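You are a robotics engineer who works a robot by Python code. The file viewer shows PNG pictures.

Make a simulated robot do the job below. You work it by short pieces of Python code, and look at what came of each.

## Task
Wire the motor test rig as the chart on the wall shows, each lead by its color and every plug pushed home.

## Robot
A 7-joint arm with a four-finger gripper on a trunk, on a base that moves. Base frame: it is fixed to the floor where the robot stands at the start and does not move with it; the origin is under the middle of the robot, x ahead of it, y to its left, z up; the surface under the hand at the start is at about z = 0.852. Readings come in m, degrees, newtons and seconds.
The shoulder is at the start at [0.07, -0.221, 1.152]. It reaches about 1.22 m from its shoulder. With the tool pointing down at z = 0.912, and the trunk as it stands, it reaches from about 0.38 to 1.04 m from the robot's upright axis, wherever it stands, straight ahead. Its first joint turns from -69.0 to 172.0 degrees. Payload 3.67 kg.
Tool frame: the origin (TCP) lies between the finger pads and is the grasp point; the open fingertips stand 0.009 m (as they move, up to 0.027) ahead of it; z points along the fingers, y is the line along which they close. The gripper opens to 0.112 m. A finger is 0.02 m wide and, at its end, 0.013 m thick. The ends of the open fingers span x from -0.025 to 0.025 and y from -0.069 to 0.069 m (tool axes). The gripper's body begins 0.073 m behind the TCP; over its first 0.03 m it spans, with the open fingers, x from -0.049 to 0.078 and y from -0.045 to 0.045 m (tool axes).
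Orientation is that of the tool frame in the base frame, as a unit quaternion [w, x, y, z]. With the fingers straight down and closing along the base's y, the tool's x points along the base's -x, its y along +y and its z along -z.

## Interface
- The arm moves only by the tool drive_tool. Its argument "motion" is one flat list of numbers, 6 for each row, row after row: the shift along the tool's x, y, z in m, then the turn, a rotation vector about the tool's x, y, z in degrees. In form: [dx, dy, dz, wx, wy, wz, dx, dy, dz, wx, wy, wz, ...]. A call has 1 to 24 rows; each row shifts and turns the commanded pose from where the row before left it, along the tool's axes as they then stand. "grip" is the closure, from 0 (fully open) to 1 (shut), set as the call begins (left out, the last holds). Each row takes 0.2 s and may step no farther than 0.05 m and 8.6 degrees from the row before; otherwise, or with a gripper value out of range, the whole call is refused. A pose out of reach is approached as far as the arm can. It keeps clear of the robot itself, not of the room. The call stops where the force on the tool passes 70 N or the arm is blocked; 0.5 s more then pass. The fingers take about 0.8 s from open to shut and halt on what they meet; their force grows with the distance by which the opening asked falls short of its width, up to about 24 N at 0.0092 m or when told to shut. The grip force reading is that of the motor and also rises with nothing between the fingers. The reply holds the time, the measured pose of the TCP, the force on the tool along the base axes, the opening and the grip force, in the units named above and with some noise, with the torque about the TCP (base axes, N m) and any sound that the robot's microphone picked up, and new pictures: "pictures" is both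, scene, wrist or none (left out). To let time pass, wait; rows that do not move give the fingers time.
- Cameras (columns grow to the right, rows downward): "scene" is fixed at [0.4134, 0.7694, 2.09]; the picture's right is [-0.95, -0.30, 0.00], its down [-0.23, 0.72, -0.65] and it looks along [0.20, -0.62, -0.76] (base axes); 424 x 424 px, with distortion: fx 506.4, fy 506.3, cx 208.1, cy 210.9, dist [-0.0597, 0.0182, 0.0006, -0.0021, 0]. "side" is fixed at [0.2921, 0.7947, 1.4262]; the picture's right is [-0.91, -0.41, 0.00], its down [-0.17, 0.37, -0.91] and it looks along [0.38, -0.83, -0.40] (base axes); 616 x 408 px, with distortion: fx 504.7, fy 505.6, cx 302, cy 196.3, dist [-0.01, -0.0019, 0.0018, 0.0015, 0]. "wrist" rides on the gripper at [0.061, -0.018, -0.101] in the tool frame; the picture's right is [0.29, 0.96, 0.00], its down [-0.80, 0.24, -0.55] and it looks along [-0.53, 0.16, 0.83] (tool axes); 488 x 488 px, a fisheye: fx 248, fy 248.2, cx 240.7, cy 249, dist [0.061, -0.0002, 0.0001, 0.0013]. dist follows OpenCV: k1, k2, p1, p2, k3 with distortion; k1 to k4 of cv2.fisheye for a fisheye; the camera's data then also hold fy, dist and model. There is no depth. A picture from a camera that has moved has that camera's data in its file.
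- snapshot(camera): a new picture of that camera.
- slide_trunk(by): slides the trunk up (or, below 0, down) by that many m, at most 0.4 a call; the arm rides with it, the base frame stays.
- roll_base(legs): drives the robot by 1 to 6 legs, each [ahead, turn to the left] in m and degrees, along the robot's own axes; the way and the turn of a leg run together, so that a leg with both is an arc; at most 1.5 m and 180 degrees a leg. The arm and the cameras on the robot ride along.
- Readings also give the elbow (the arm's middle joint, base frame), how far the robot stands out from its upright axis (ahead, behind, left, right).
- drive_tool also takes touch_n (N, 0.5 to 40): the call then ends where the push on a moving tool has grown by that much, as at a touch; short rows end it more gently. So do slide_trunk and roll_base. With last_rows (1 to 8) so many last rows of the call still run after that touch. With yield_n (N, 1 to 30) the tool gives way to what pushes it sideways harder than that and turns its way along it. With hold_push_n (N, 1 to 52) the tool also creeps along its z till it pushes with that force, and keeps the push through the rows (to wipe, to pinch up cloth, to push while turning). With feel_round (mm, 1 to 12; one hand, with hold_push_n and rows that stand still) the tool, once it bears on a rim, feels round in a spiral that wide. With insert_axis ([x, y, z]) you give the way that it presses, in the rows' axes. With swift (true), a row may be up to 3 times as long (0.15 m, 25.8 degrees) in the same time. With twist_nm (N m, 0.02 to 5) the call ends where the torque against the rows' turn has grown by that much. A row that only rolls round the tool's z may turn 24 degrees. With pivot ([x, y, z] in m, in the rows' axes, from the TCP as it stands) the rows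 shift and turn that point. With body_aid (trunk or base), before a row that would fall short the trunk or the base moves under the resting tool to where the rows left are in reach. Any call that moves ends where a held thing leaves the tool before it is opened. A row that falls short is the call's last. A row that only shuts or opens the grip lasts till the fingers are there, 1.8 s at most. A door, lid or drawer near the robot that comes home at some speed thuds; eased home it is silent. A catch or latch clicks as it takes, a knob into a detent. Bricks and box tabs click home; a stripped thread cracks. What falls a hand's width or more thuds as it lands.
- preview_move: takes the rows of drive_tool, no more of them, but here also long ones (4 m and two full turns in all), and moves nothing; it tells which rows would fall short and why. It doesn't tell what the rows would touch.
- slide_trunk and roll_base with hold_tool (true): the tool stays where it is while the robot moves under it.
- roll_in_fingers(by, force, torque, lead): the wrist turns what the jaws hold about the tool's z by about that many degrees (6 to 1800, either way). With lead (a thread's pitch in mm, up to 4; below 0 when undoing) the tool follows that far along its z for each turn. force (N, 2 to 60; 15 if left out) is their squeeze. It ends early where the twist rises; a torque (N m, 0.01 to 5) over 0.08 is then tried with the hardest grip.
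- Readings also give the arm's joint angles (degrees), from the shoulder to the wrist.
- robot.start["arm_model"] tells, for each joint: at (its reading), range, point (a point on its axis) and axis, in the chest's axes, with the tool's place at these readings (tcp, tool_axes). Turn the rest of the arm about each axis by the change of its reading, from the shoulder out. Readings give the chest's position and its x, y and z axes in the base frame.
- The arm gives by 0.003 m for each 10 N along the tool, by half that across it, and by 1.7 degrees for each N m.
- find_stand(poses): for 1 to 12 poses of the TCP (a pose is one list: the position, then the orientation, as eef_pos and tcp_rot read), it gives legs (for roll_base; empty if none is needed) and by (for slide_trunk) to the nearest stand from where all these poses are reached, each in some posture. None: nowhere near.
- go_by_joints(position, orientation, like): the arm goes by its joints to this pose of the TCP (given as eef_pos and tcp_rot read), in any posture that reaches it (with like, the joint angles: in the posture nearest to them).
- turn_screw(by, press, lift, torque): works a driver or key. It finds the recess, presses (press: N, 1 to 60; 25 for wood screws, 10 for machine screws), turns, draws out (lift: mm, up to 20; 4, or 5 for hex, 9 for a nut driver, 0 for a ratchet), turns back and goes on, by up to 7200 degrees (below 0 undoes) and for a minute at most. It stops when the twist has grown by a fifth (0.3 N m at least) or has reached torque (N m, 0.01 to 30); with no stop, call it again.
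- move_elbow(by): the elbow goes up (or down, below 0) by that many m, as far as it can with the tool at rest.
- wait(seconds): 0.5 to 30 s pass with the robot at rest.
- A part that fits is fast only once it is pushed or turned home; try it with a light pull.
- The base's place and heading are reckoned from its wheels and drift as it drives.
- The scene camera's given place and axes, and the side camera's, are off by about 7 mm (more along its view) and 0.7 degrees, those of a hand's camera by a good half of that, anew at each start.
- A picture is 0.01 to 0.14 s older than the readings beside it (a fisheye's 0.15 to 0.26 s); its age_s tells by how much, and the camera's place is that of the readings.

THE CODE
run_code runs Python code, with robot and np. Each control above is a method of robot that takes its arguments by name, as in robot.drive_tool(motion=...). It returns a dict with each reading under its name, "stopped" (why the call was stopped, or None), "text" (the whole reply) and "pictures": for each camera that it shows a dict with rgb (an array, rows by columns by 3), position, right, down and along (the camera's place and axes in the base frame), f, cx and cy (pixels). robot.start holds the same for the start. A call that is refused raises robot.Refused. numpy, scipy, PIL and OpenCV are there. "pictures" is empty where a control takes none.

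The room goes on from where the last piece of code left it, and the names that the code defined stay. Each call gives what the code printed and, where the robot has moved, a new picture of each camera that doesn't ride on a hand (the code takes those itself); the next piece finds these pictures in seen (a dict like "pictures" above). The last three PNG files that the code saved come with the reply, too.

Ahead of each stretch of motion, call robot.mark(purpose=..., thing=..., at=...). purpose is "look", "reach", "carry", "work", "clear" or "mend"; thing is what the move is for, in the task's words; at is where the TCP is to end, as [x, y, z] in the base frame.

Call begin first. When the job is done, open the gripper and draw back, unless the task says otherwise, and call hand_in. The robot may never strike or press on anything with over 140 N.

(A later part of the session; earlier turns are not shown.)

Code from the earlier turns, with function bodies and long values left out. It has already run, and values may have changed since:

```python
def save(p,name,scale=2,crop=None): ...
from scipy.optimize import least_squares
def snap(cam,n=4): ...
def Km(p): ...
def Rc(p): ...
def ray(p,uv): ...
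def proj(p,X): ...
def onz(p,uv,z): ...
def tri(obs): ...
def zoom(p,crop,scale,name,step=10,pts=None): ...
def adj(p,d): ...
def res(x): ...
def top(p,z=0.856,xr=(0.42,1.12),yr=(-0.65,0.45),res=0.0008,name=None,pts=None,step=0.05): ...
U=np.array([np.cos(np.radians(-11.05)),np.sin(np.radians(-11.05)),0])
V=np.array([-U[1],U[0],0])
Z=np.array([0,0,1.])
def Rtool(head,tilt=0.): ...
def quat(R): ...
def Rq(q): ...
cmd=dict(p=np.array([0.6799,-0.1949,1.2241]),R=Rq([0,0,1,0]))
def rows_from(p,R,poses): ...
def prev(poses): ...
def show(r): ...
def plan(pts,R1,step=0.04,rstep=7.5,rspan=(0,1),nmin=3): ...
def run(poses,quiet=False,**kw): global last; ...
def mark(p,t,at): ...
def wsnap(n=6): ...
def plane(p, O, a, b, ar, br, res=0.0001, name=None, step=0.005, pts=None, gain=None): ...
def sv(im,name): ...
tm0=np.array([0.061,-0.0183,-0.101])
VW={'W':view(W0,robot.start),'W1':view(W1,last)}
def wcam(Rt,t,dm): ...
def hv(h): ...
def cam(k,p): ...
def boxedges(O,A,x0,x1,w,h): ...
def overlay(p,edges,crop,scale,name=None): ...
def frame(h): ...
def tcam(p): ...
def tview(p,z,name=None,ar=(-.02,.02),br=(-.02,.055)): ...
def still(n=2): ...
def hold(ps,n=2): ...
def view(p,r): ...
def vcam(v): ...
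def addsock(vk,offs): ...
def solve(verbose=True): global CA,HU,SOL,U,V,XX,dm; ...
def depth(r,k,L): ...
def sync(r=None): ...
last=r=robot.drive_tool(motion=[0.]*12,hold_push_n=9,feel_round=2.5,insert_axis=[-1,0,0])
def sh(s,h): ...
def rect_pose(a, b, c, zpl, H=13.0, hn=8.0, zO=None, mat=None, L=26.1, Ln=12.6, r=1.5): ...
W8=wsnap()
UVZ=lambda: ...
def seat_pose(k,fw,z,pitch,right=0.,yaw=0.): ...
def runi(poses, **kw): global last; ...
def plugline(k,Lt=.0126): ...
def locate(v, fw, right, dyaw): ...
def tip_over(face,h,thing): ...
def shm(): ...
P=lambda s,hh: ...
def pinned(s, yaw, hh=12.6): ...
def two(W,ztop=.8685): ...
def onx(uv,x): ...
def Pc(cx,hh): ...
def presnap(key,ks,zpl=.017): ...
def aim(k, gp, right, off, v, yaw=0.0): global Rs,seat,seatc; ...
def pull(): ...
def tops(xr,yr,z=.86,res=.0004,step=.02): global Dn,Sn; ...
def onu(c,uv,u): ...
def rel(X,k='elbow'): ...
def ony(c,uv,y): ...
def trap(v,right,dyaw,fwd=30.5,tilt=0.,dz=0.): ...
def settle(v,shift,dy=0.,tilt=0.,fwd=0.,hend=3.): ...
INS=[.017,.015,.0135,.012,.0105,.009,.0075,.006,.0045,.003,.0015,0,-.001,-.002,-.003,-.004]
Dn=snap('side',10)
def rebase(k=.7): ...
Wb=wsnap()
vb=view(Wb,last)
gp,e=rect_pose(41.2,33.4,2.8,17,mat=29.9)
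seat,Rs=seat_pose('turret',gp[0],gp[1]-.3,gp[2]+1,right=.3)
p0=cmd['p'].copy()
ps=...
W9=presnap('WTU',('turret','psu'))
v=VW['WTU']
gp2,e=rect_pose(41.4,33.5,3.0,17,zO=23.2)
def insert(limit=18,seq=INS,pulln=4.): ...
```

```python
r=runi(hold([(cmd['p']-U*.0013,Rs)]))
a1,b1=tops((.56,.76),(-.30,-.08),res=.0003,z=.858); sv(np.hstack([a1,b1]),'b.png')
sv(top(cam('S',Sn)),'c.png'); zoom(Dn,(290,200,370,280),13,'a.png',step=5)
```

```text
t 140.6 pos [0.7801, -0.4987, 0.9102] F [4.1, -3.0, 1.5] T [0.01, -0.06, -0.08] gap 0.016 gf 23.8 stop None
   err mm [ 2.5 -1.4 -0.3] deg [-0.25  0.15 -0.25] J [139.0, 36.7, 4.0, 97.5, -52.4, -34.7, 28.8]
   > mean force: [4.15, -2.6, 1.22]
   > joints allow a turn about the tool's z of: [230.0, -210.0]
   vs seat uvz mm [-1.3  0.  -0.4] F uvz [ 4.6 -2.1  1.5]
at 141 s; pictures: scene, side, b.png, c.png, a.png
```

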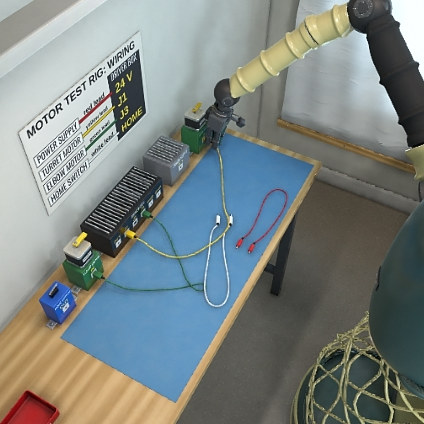

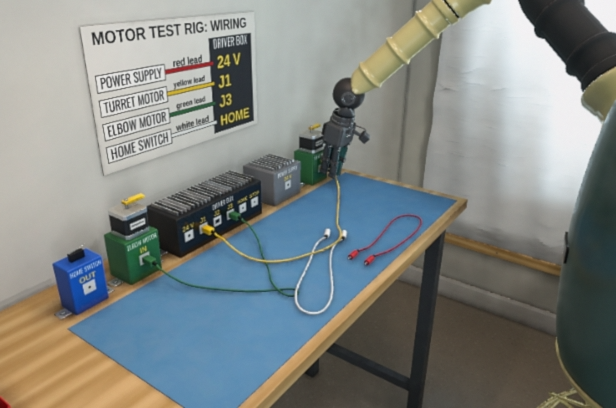

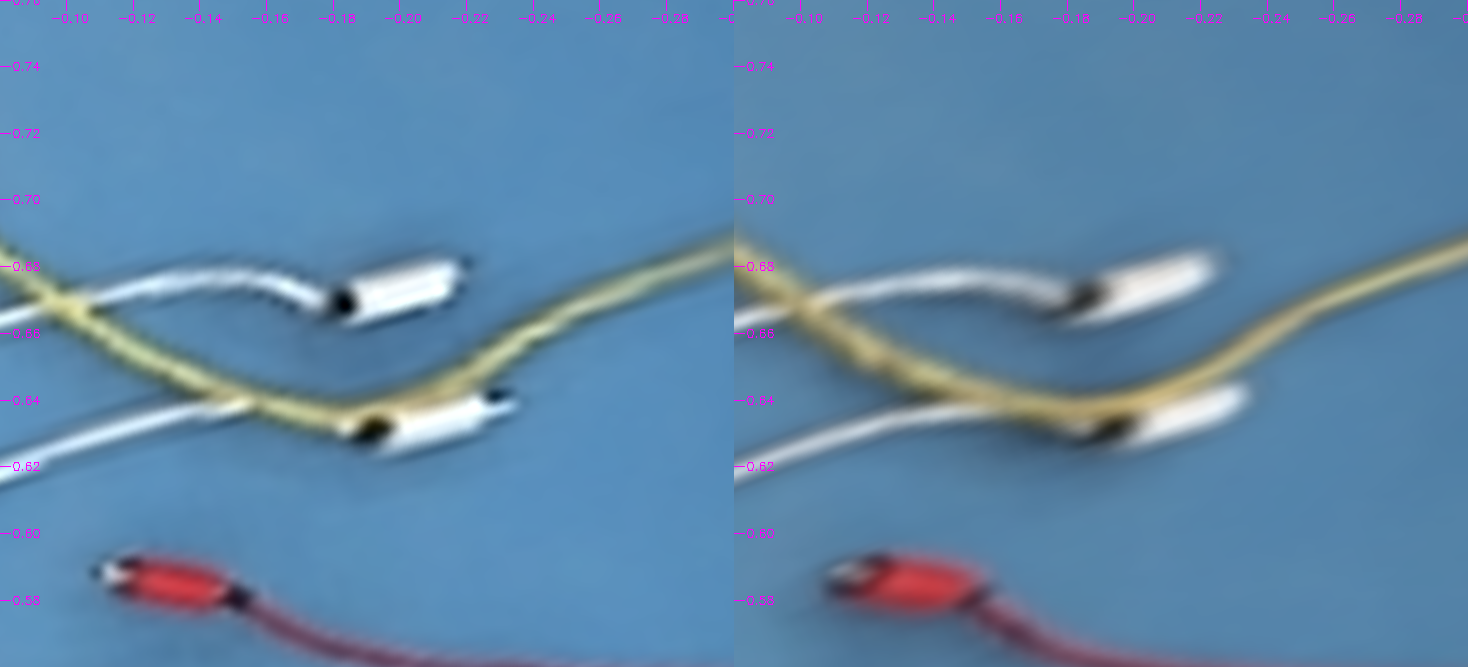

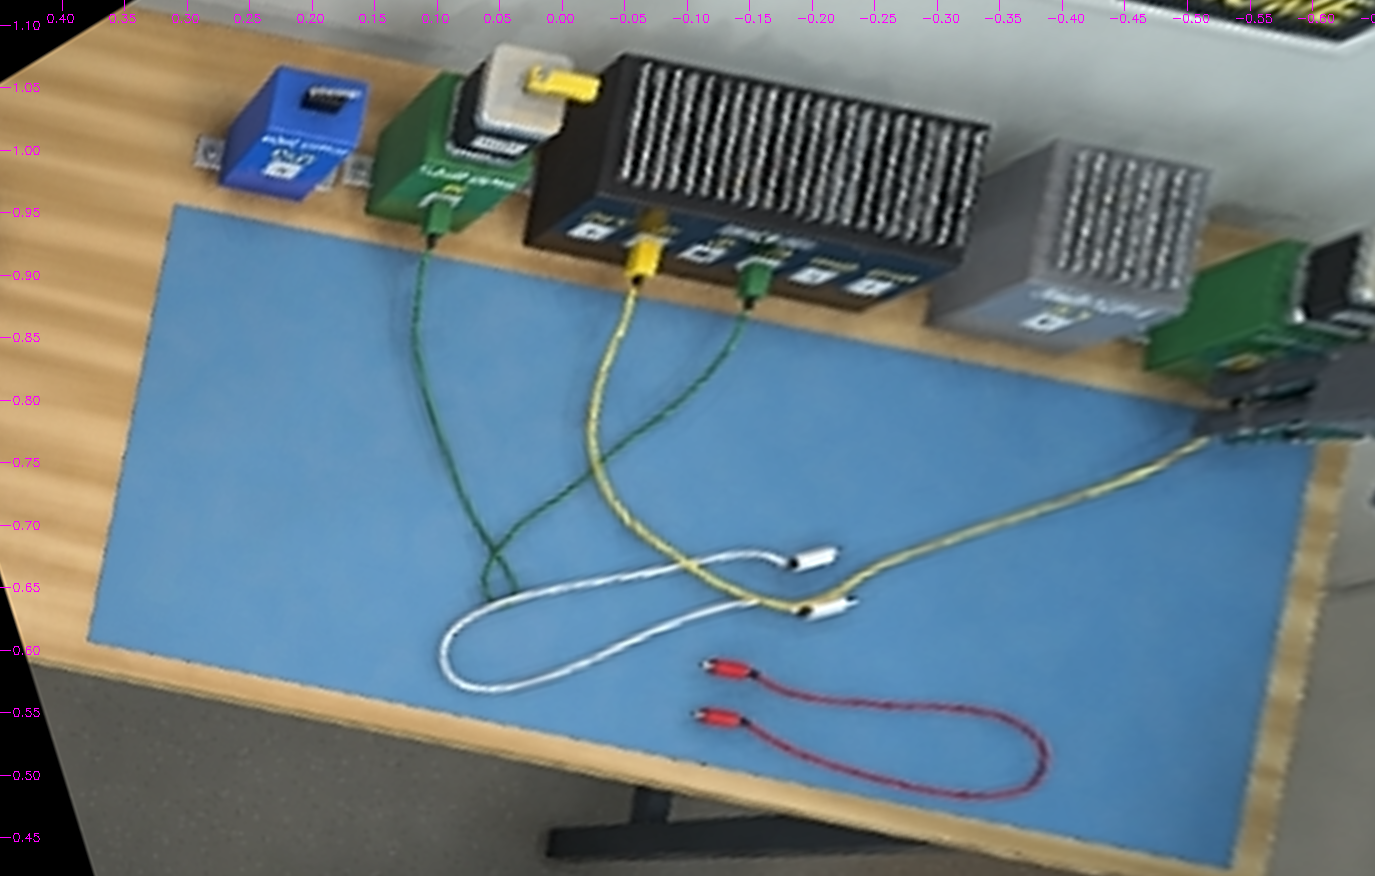

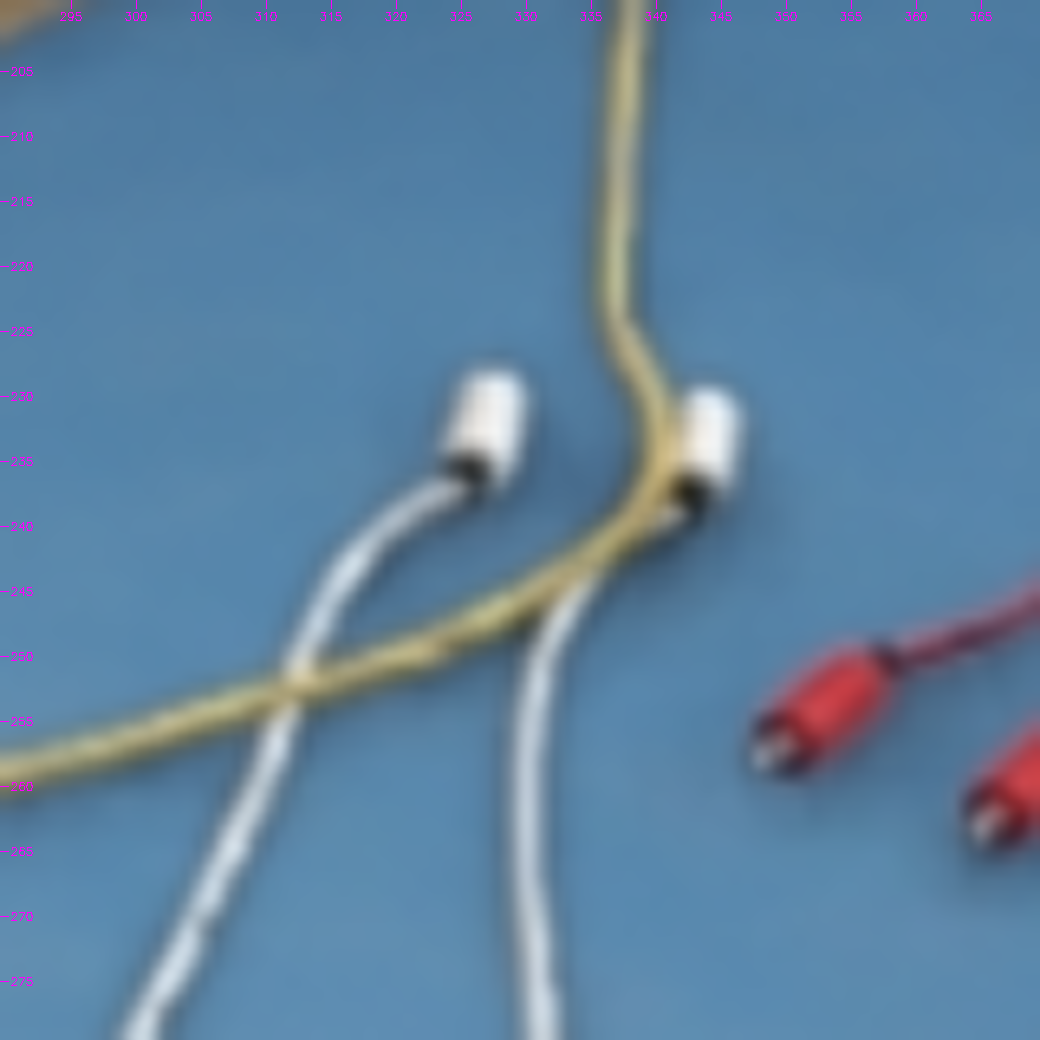

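```python
h=-74.5; f=hv(h); l=np.cross(Z,f); face=np.array([.6685,-.182,.859])+f*.0305; g=face-f*.030+l*.002; g[2]=.908
mark('clear','yellow plug in the turret motor',cmd['p']+Z*.035-U*.012)
r=run([(cmd['p']+U*.001,Rs)],grip=0.73,quiet=True)
mark('reach','white lead, first plug',g)
p0=cmd['p'].copy()
r=run(hold(plan([p0+Z*.033-U*.012,p0+Z*.05-U*.055+V*.05,g+Z*.04-V*.04,g],Rtool(h),rspan=(.15,.9))))
Wb=wsnap(); vb=view(Wb,last); sv(two(Wb,.8587),'a.png'); WH=Wb; vH=vb; print(vb['t'])
```

```text
t 145.6 pos [0.6726, -0.1805, 0.9082] F [0.5, -0.4, -0.1] T [0.01, -0.03, 0.0] gap 0.0299 gf 0.1 stop None
   err mm [2.  1.4 0.2] deg [-0.11  0.23 -0.39] J [141.4, 4.4, 8.1, 114.3, -17.7, -29.1, 94.1]
   > mean force: [0.26, 0.27, -0.17]
   > joints allow a turn about the tool's z of: [110.0, -310.0]
[ 0.6726 -0.1807  0.9082]
at 146 s; pictures: scene, side, a.png
```

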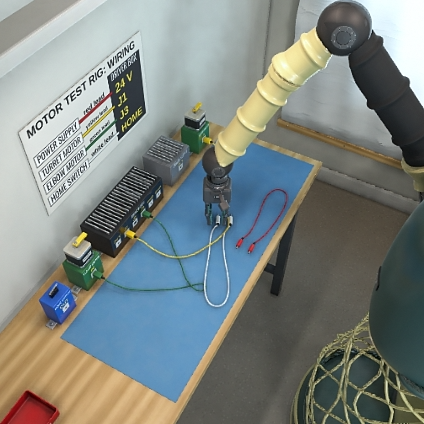

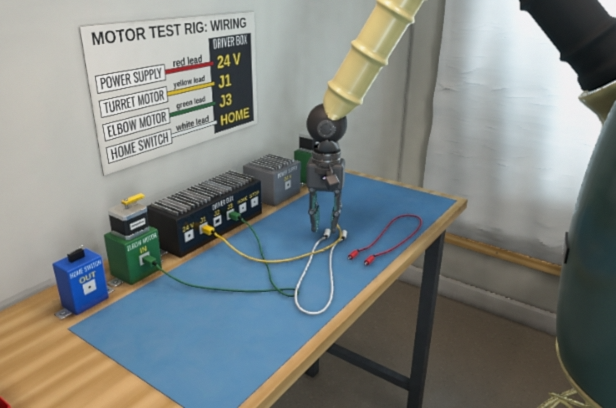

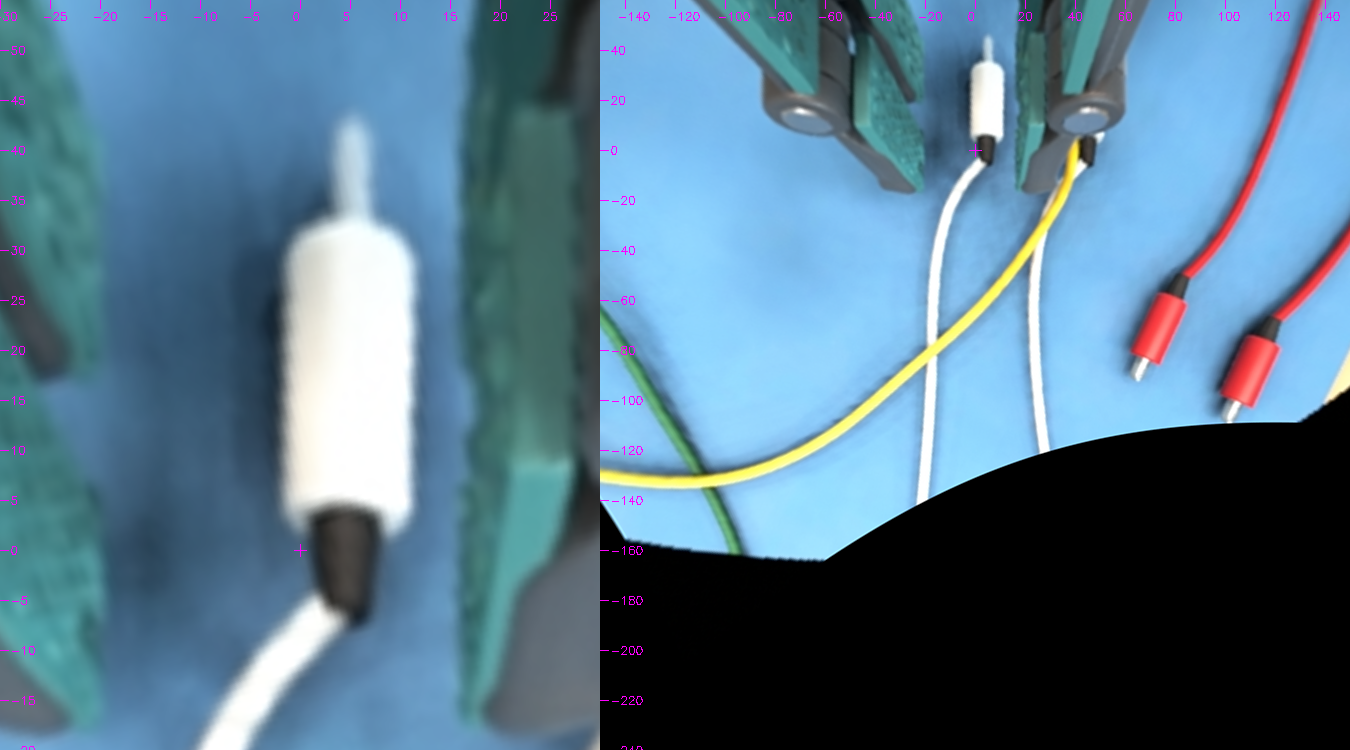

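```python
def locate2(v,fw,right,dyaw,z=858.7):
    R=v['R']; f=-R[:,0]; h=np.degrees(np.arctan2(f[1],f[0]))+dyaw
    return v['t']+R@np.array([-fw,-right,v['t'][2]*1000-z])/1000,h
def grab(face,h,thing,left=.003,z=.8803,fw=.030):
    f=hv(h); l=np.cross(Z,f); g=face-f*fw+l*left; g[2]=z
    mark('reach',thing,g); rebase(.8)
    r=run(plan([g+Z*.012,g],Rtool(h),step=.014,rspan=(0,.7)))
    r=run(still(1),grip=1.0,quiet=True); r=run(still(2))
    W=wsnap(); v=view(W,last); zp=last['eef_pos'][2]-.8587; print('axis plane',zp)
    sv(np.hstack([tview(W,.022,ar=(-.03,.03)),zoom(W,(150,170,300,320),5,None)]),'a.png'); return W,v
face,h=locate2(vb,29.6,5.1,-.7)
Wb,vb=grab(face,h,'white lead, first plug')
```

```text
t 146.6 pos [0.6691, -0.1818, 0.8818] F [-0.2, 0.5, 5.6] T [0.11, 0.14, -0.02] gap 0.0299 gf 0.1 stop None
   err mm [-1.6 -0.8  1.5] deg [ 0.21  0.27 -0.1 ] J [138.9, 4.1, 7.7, 114.4, -18.1, -26.5, 95.2]
   > joints allow a turn about the tool's z of: [120.0, -310.0]
t 147.6 pos [0.6699, -0.1819, 0.8812] F [0.0, -0.6, -0.2] T [0.01, -0.04, 0.0] gap 0.0124 gf 24.0 stop None
   err mm [-0.8 -0.9  0.9] deg [-0.36  0.28 -0.1 ] J [138.9, 3.6, 7.5, 114.4, -18.2, -26.3, 95.4]
   > mean force: [-0.06, -0.15, -0.06]
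   > joints allow a turn about the tool's z of: [120.0, -310.0]
axis plane 0.022499999999999964
at 148 s; pictures: scene, side, a.png
```

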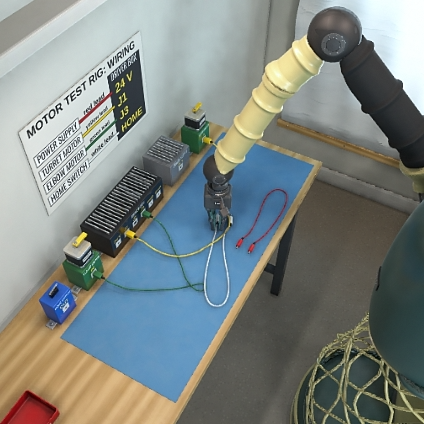

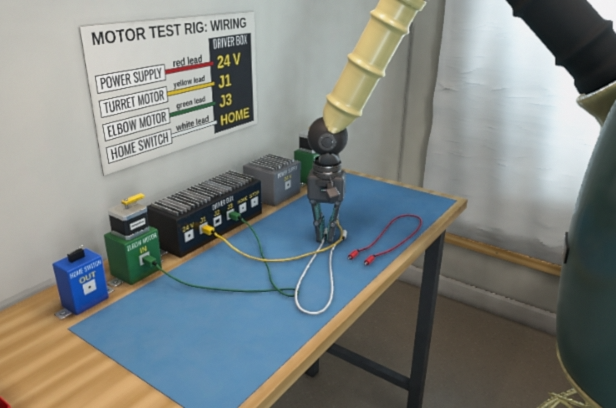

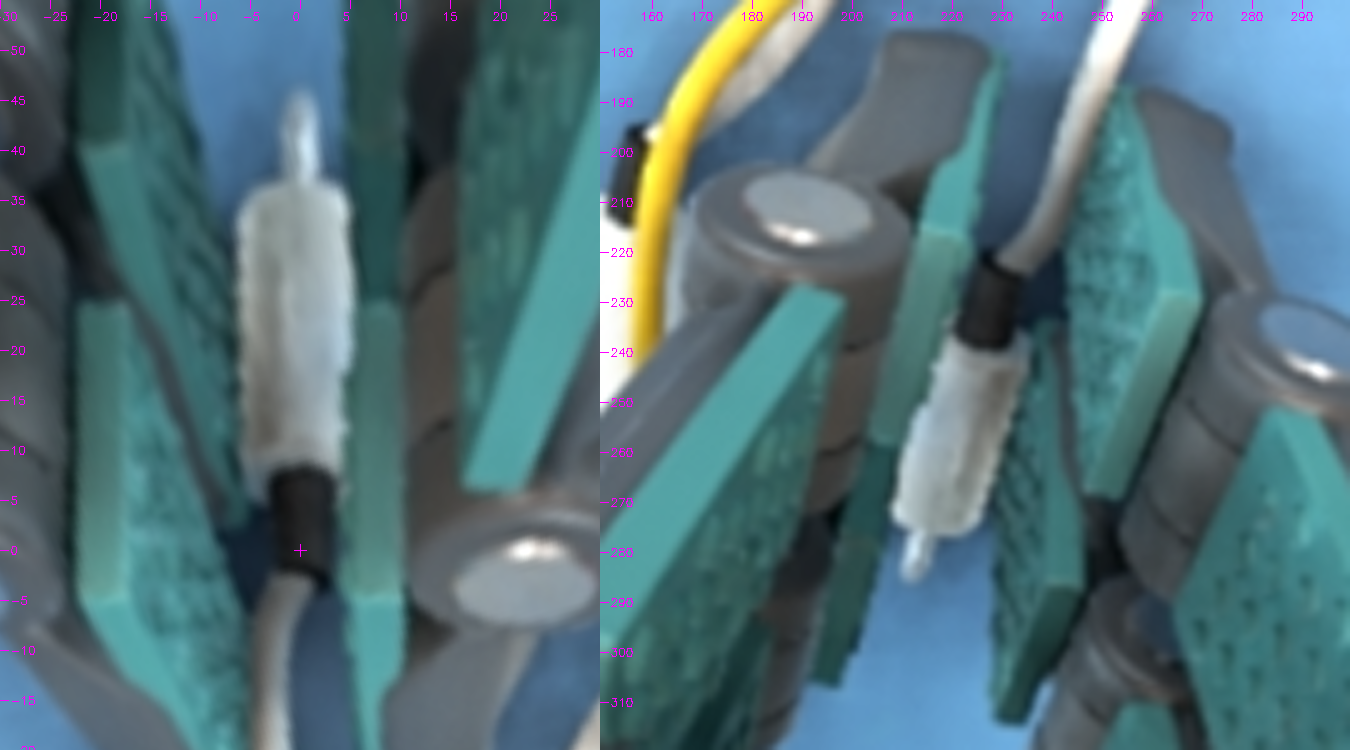

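```python
WM=np.array([[13.9,0],[-.3,5.6],[-26.9,3.4],[-36.2,-2.3]])
def round_pose(vals,zpl,zO,M=WM,w=.7):
    cx,cz=-(tm0[0]+dm[0])*1000,(tm0[2]+dm[2])*1000; s=(np.array(vals)-cx)/(zpl-cz)
    def res(x):
        O=np.array([x[0]-cx,x[1]-cz]); t=np.radians(x[2]); fw=np.array([np.cos(t),-np.sin(t)]); up=np.array([-np.sin(t),-np.cos(t)])
        Q=O+M[:,:1]*fw+M[:,1:]*up; return np.r_[Q[:,0]-s*Q[:,1],(x[1]-zO)*w]
    o=least_squares(res,[30,zO,0]); return o.x.round(2),o.fun.round(2)
print(round_pose([43.5,33,4.3,-7.5],49.5,49.5))
gp,e=round_pose([46,37.2,8.5,-3.5],22,22.7); print(gp,e)
rebase(.5)
seat,Rs=seat_pose('HOME',*gp,right=0)
mark('carry','white lead into HOME',seat)
p0=cmd['p'].copy()
ps=plan([p0+[.012,0,.026],[.75,-.178,.925],seat-U*.05+Z*.004,seat-U*.022],Rs,step=.03,rspan=(.1,.85))
r=run(hold(ps))
W9=presnap('WHO',('HOME','ESTOP','J1','psu'),zpl=.022)
```

```text
(array([29.6, 49.5, -0. ]), array([-0.  ,  0.01, -0.01,  0.  ,  0.  ]))
[33.32 22.81 -2.13] [-0.01  0.1   0.26 -0.34  0.08]
t 151.1 pos [0.83, -0.1606, 0.9164] F [0.8, 0.0, -1.0] T [0.01, 0.0, 0.01] gap 0.0124 gf 24.2 stop None
   err mm [ 0.6 -1.  -0. ] deg [ 0.09 -0.07 -0.38] J [128.2, 14.3, 23.2, 91.0, -39.4, -46.2, 44.4]
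   > mean force: [0.17, -0.22, 0.18]
   > joints allow a turn about the tool's z of: [170.0, -230.0]
at 151 s; pictures: scene, side, a.png
```

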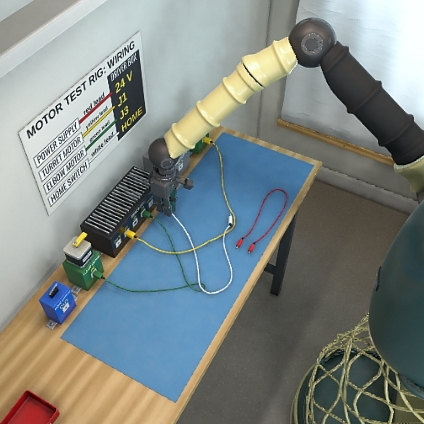

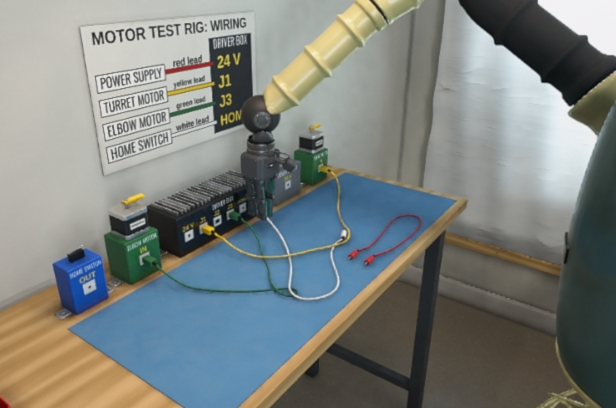

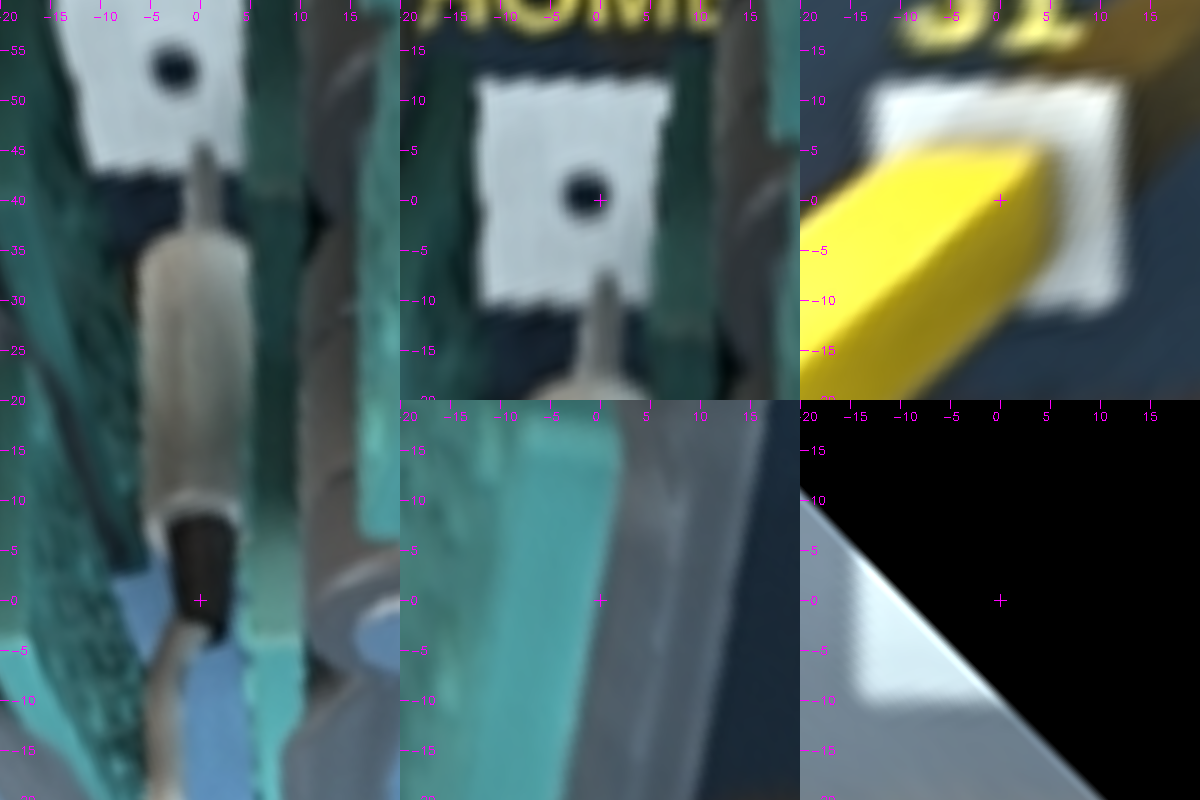

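```python
v=VW['WHO']; gp2,e=round_pose([45.8,37.0,8.7,-3.9],22,22.8); print(gp2,e)
aim('HOME',gp2,.3,(-1.3,.4),v)
mark('work','white plug into HOME',seat)
def start_in(seq=(.019,.017,.0155,.0142,.013,.0118,.0106,.0094)):
    r=runi([(seatc-U*d,Rs) for d in seq],touch_n=6); return r
r=start_in()
sv(np.hstack([tview(wsnap(),.022),zoom(wsnap(),(150,190,300,340),5,None)]),'a.png')
```

```text
[33.16 22.84 -2.37] [-0.05  0.13 -0.03 -0.04  0.03]
track err uvz [ 1.1 -1.  -0. ]
t 153.1 pos [0.8413, -0.1616, 0.9151] F [-1.2, -1.0, 1.6] T [-0.04, -0.03, -0.04] gap 0.0124 gf 23.5 stop None
   err mm [-0.3 -1.9 -1.6] deg [-0.07  0.42 -0.16] J [127.3, 14.0, 23.5, 88.9, -39.0, -47.2, 43.4]
   > joints allow a turn about the tool's z of: [170.0, -230.0]
   vs seat uvz mm [-10.   -1.3  -1.6] F uvz [-1.  -1.2  1.6]
at 153 s; pictures: scene, side, a.png
```

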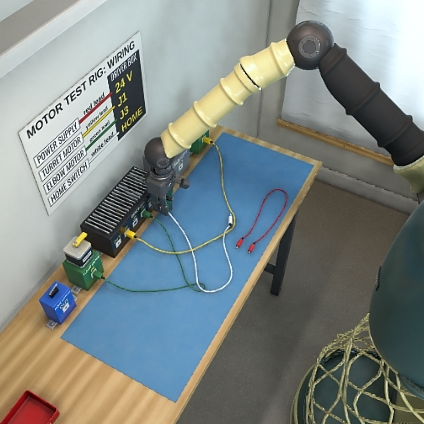

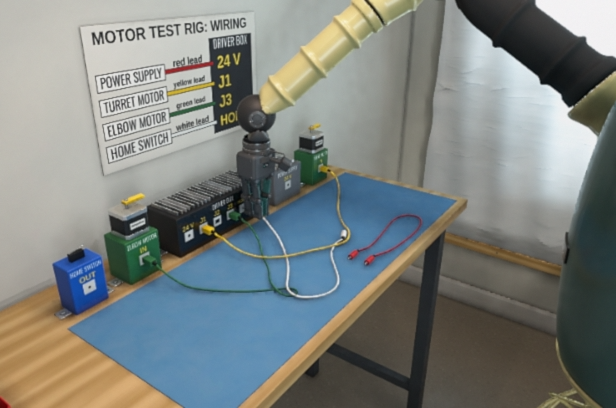

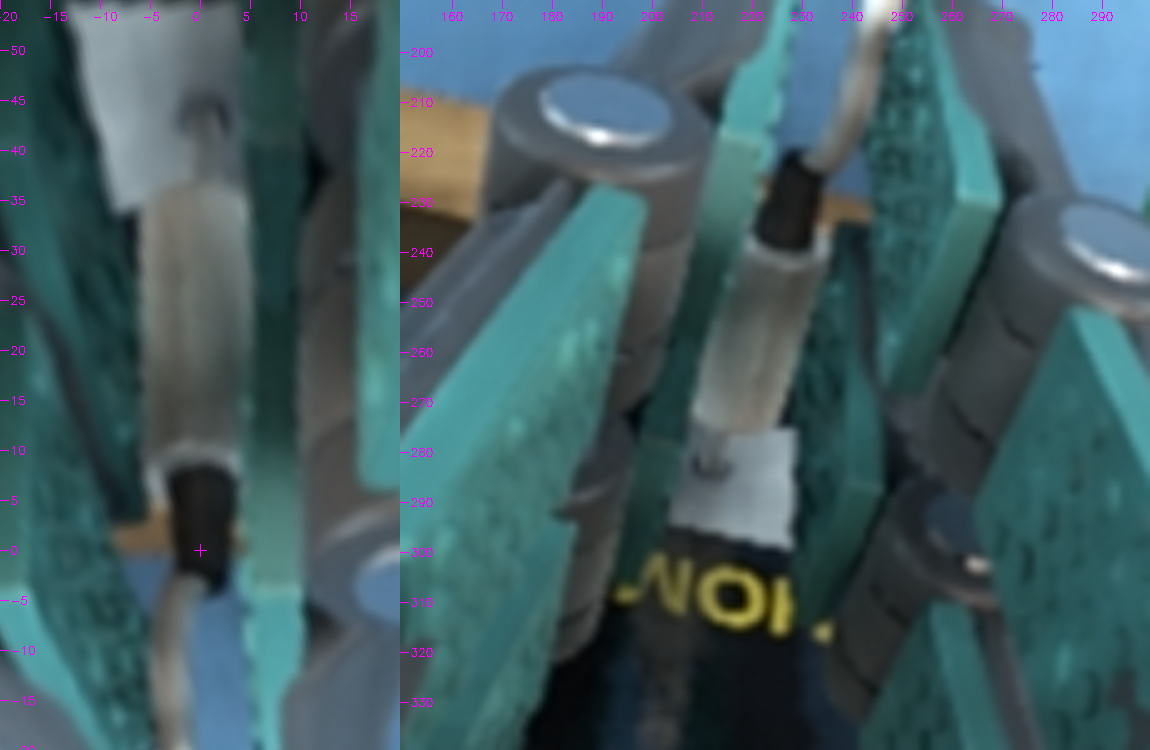

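```python
def insert(limit=18,seq=INS,pulln=3.5,zp=.022):
    r=runi([(seatc-U*d,Rs) for d in seq],touch_n=limit)
    ims=[tview(wsnap(),zp)]
    if 'heard' in r['text']:
        F=-np.array(r['ft_force'])@U; back=(max(F,0)+pulln)/3.1/1000+.0008; p0=cmd['p'].copy()
        r=runi(hold([(p0-U*back*k,Rs) for k in(.45,.8,1)]))
        ims.append(tview(wsnap(),zp))
    sv(np.hstack(ims+[zoom(wsnap(),(150,190,300,340),5,None)]),'a.png'); return r
IN2=[.008,.0065,.005,.0035,.002,.0005,-.001,-.002,-.003,-.004]
r=insert(seq=IN2,pulln=2.5)
```

```text
t 155.6 pos [0.8521, -0.1622, 0.9176] F [-8.1, 0.9, -0.2] T [0.0, 0.19, -0.04] gap 0.0124 gf 24.2 stop None
   err mm [-2.6  0.1  0.9] deg [-0.05  0.65 -0.05] J [126.3, 14.0, 23.9, 86.7, -38.3, -48.6, 42.0]
   > joints allow a turn about the tool's z of: [170.0, -230.0]
   > heard: snap
   vs seat uvz mm [0.7 0.2 0.9] F uvz [-8.1 -0.7 -0.2]
t 156.6 pos [0.8519, -0.1621, 0.9172] F [3.9, -3.5, 1.6] T [-0.07, -0.07, -0.14] gap 0.0124 gf 23.7 stop None
   err mm [ 1.3 -0.6  0.5] deg [ 0.01  0.07 -0.27] J [126.7, 13.8, 23.6, 87.3, -38.6, -47.8, 42.5]
   > mean force: [2.93, -2.1, 0.08]
   > joints allow a turn about the tool's z of: [170.0, -230.0]
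   vs seat uvz mm [0.5 0.3 0.5] F uvz [ 4.5 -2.7  1.6]
at 157 s; pictures: scene, side, a.png
```

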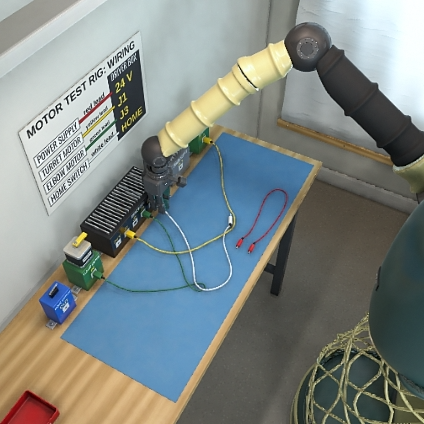

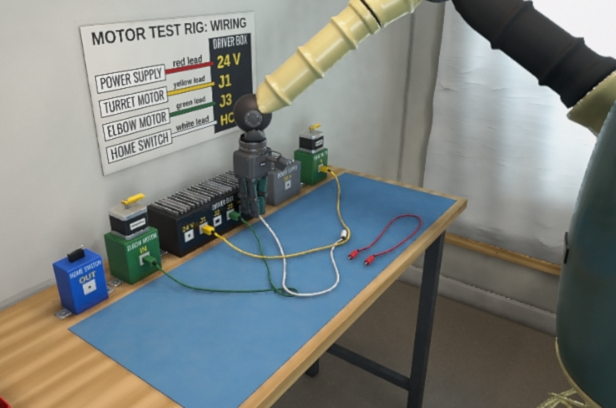

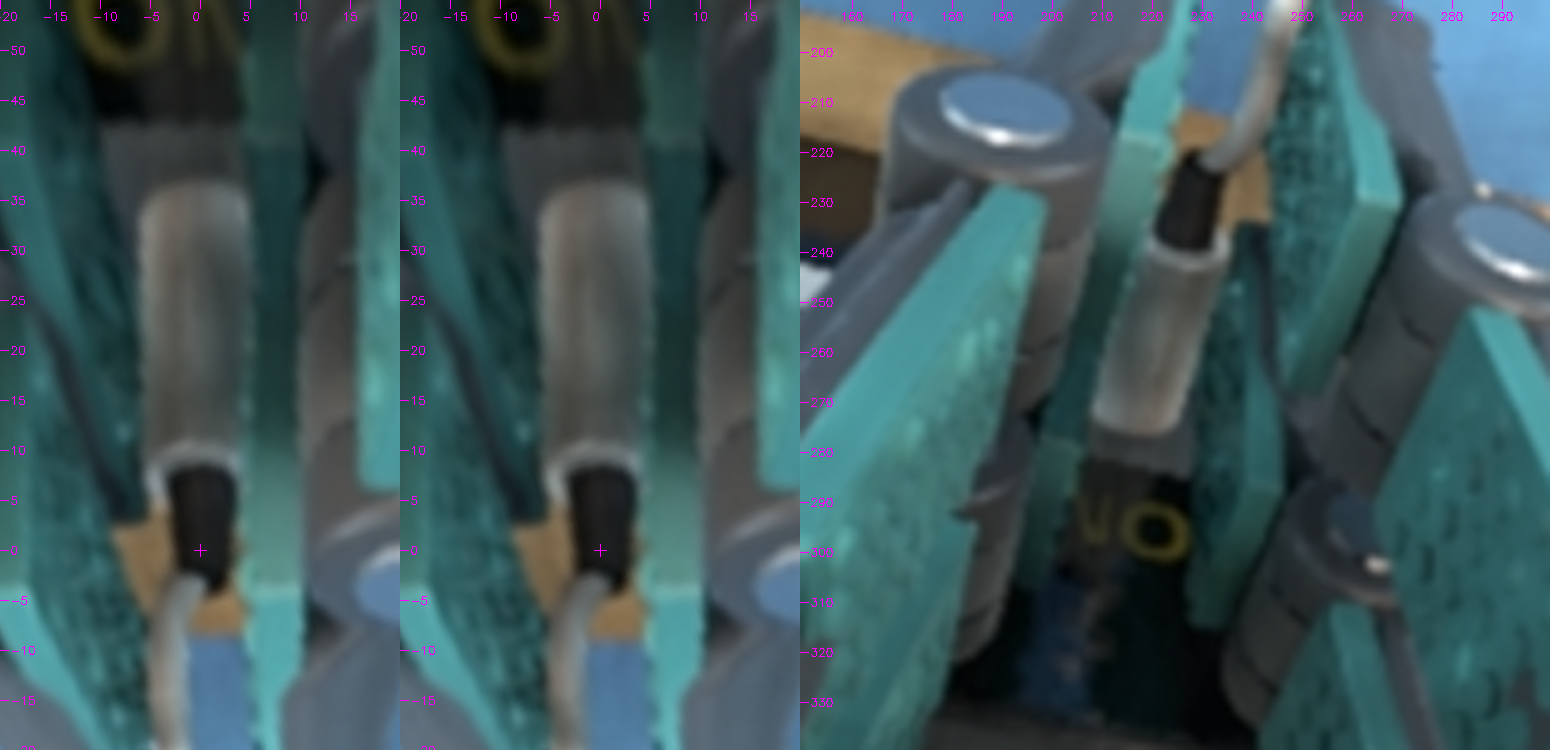

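```python
a1,b1=tops((.56,.76),(-.30,-.08),res=.0003,z=.858); sv(np.hstack([a1,b1]),'b.png')
sv(top(cam('S',Sn)),'c.png'); zoom(Dn,(300,200,380,280),13,'a.png',step=5)
```

```text
at 157 s; pictures: b.png, c.png, a.png
```

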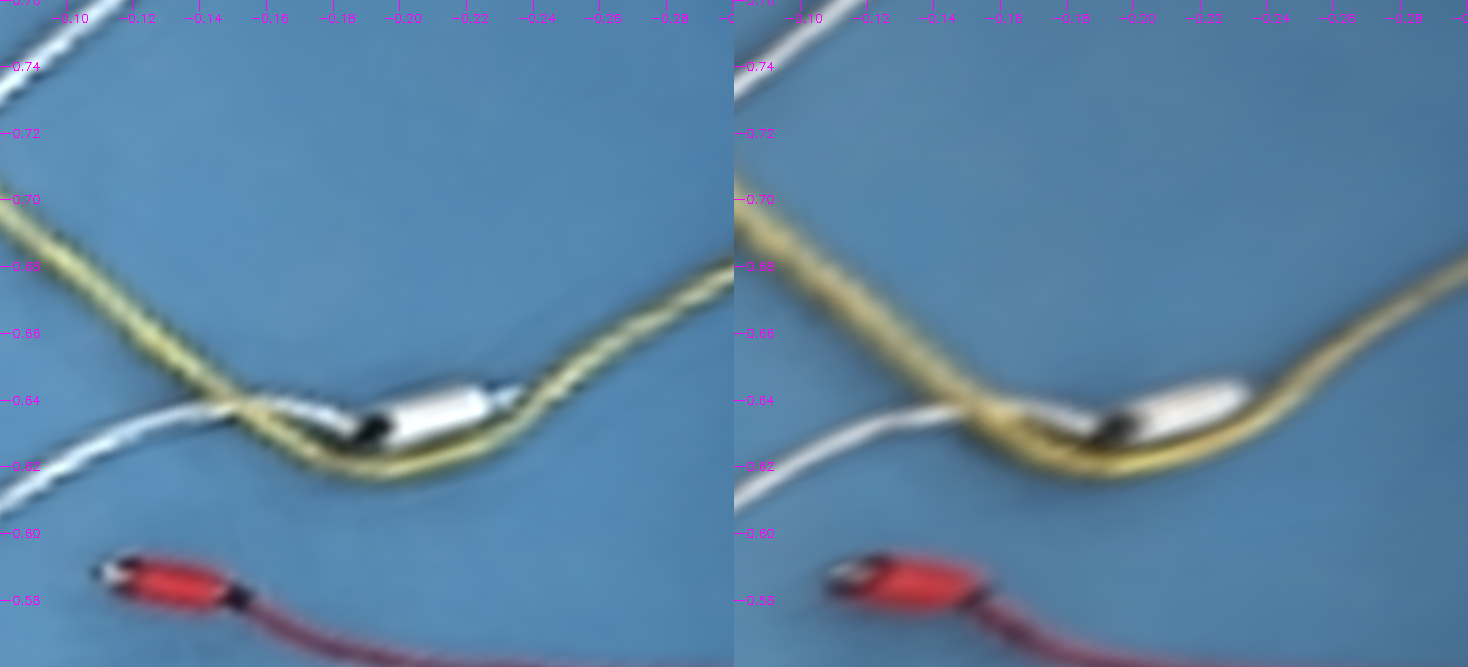

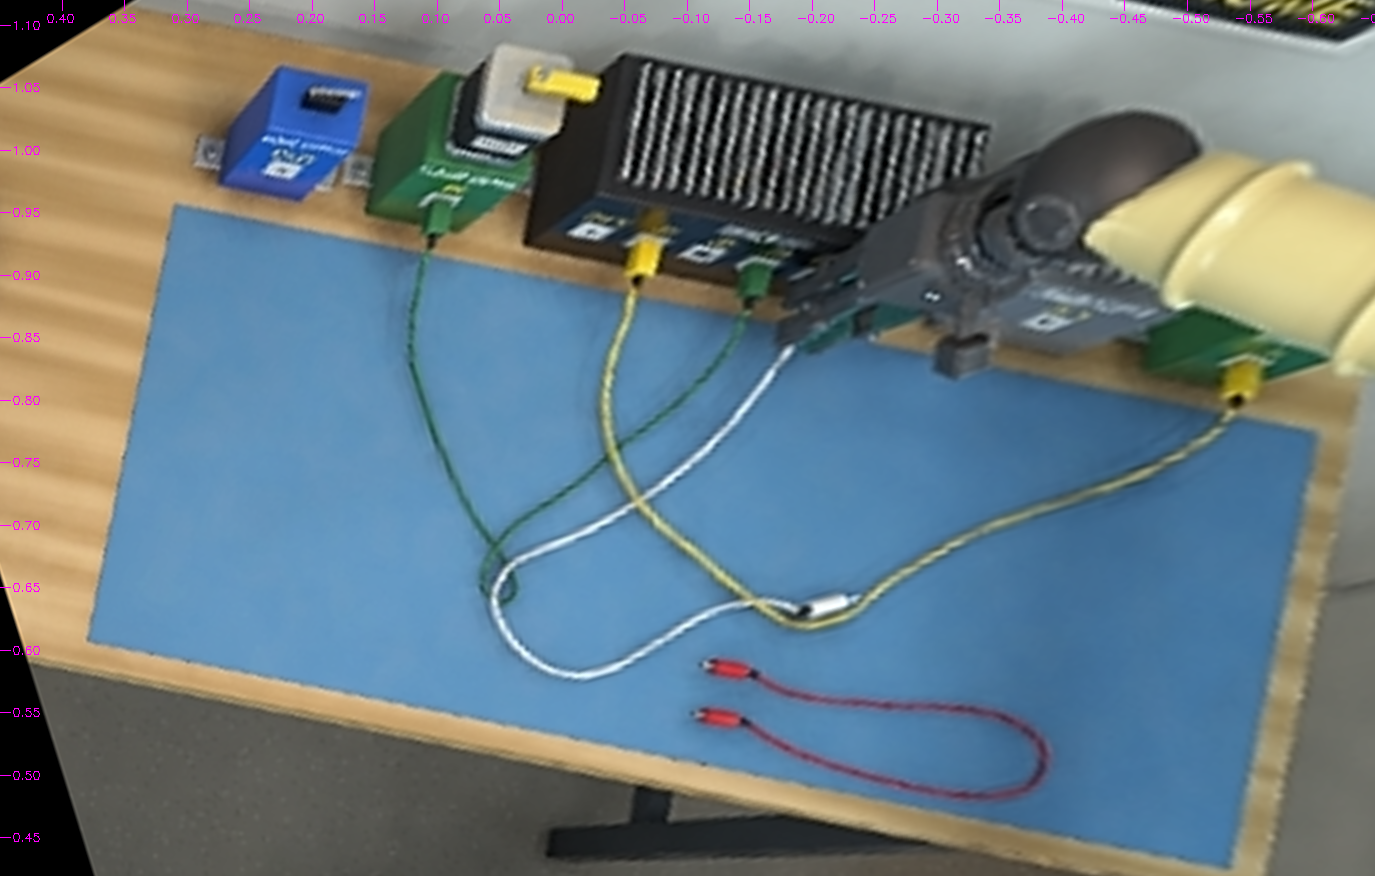

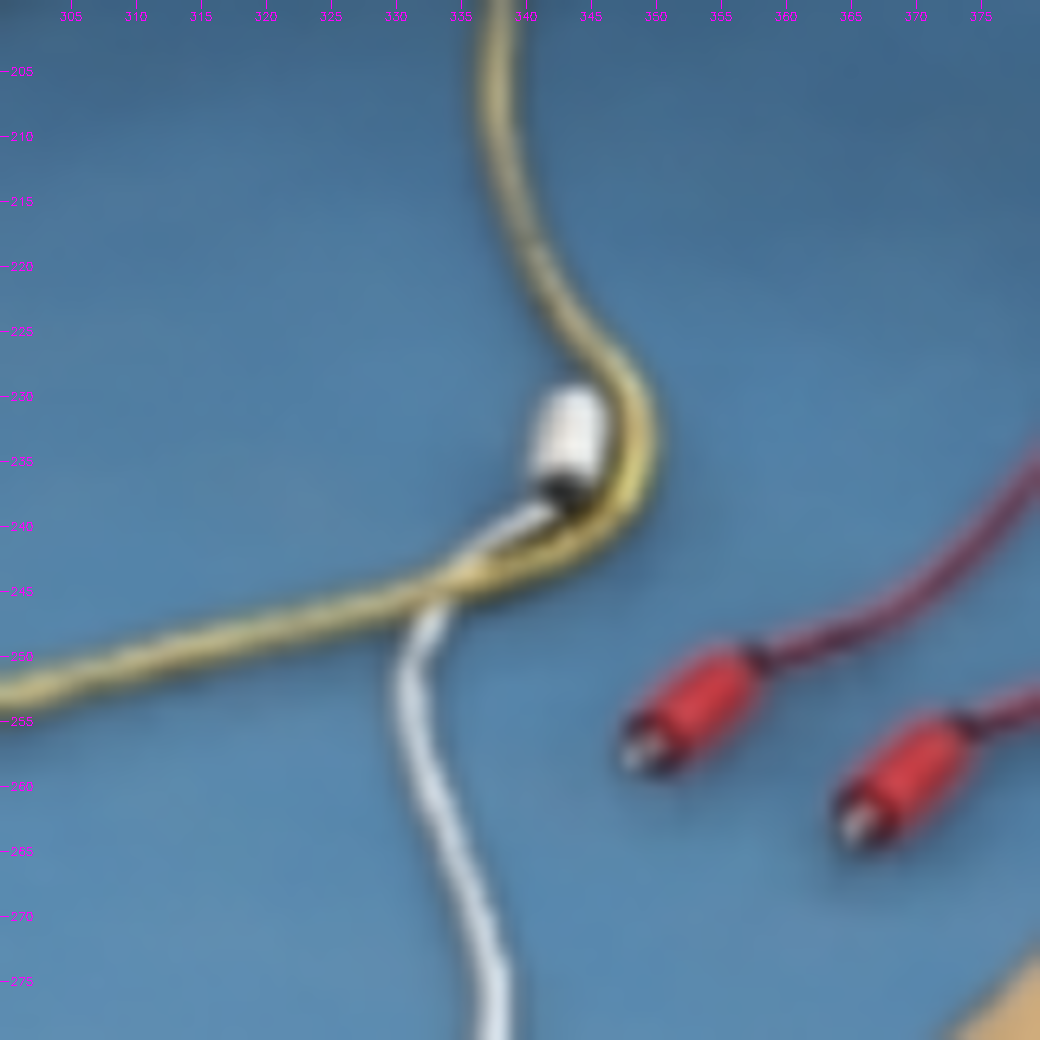

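```python
cs=cam('S',Sn); im=top(cs,z=.8545,xr=(.62,.72),yr=(-.32,-.24),res=.0005,step=1).astype(float)
yel=np.clip(im[...,0]-im[...,2]+20,0,None); xs=.72-np.arange(im.shape[0])*.0005; ys=-.24-np.arange(im.shape[1])*.0005
cx_=(yel*xs[:,None]).sum(0)/yel.sum(0); sel=(ys<-.26)&(ys>-.31); k,b0=np.polyfit(ys[sel],cx_[sel],1)
yc=-.283; c=np.array([k*yc+b0,yc,.8800]); h=np.degrees(np.arctan2(-1,-k)); print(c,h)
mark('clear','white plug in HOME',cmd['p']+Z*.035-U*.01)
r=run([(cmd['p']+U*.001,Rs)],grip=0.77,quiet=True)
mark('reach','yellow cord, to lay it off the white plug',c)
p0=cmd['p'].copy()
r=run(plan([p0+Z*.030-U*.010,p0+Z*.04-U*.06-V*.025,c+Z*.04+U*.015,c+Z*.008],Rtool(h),rspan=(.15,.85))); rebase(.8)
r=run([(c+Z*d,Rtool(h)) for d in(.005,.003,.0015,0,-.001)],touch_n=2.5)
Wb=wsnap(); vb=view(Wb,last); sv(two(Wb,.855),'a.png')
```

```text
[ 0.6681 -0.283   0.88  ] -59.17446521989278
t 160.1 pos [0.6667, -0.2838, 0.8866] F [0.0, -0.1, -0.3] T [-0.02, -0.01, -0.04] gap 0.0253 gf 0.1 stop None
   err mm [-1.4 -0.8 -1.4] deg [ 0.01  0.26 -0.06] J [140.5, 15.2, 3.7, 114.7, -30.3, -29.1, 79.5]
   > joints allow a turn about the tool's z of: [150.0, -280.0]
t 161.3 pos [0.6688, -0.2823, 0.8797] F [0.0, 0.1, -0.1] T [0.0, -0.01, 0.04] gap 0.0253 gf 0.0 stop None
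   err mm [0.7 0.7 0.7] deg [ 0.01  0.26 -0.06] J [139.5, 14.9, 3.7, 114.3, -30.2, -28.4, 79.4]
   > joints allow a turn about the tool's z of: [160.0, -280.0]
at 161 s; pictures: scene, side, a.png
```

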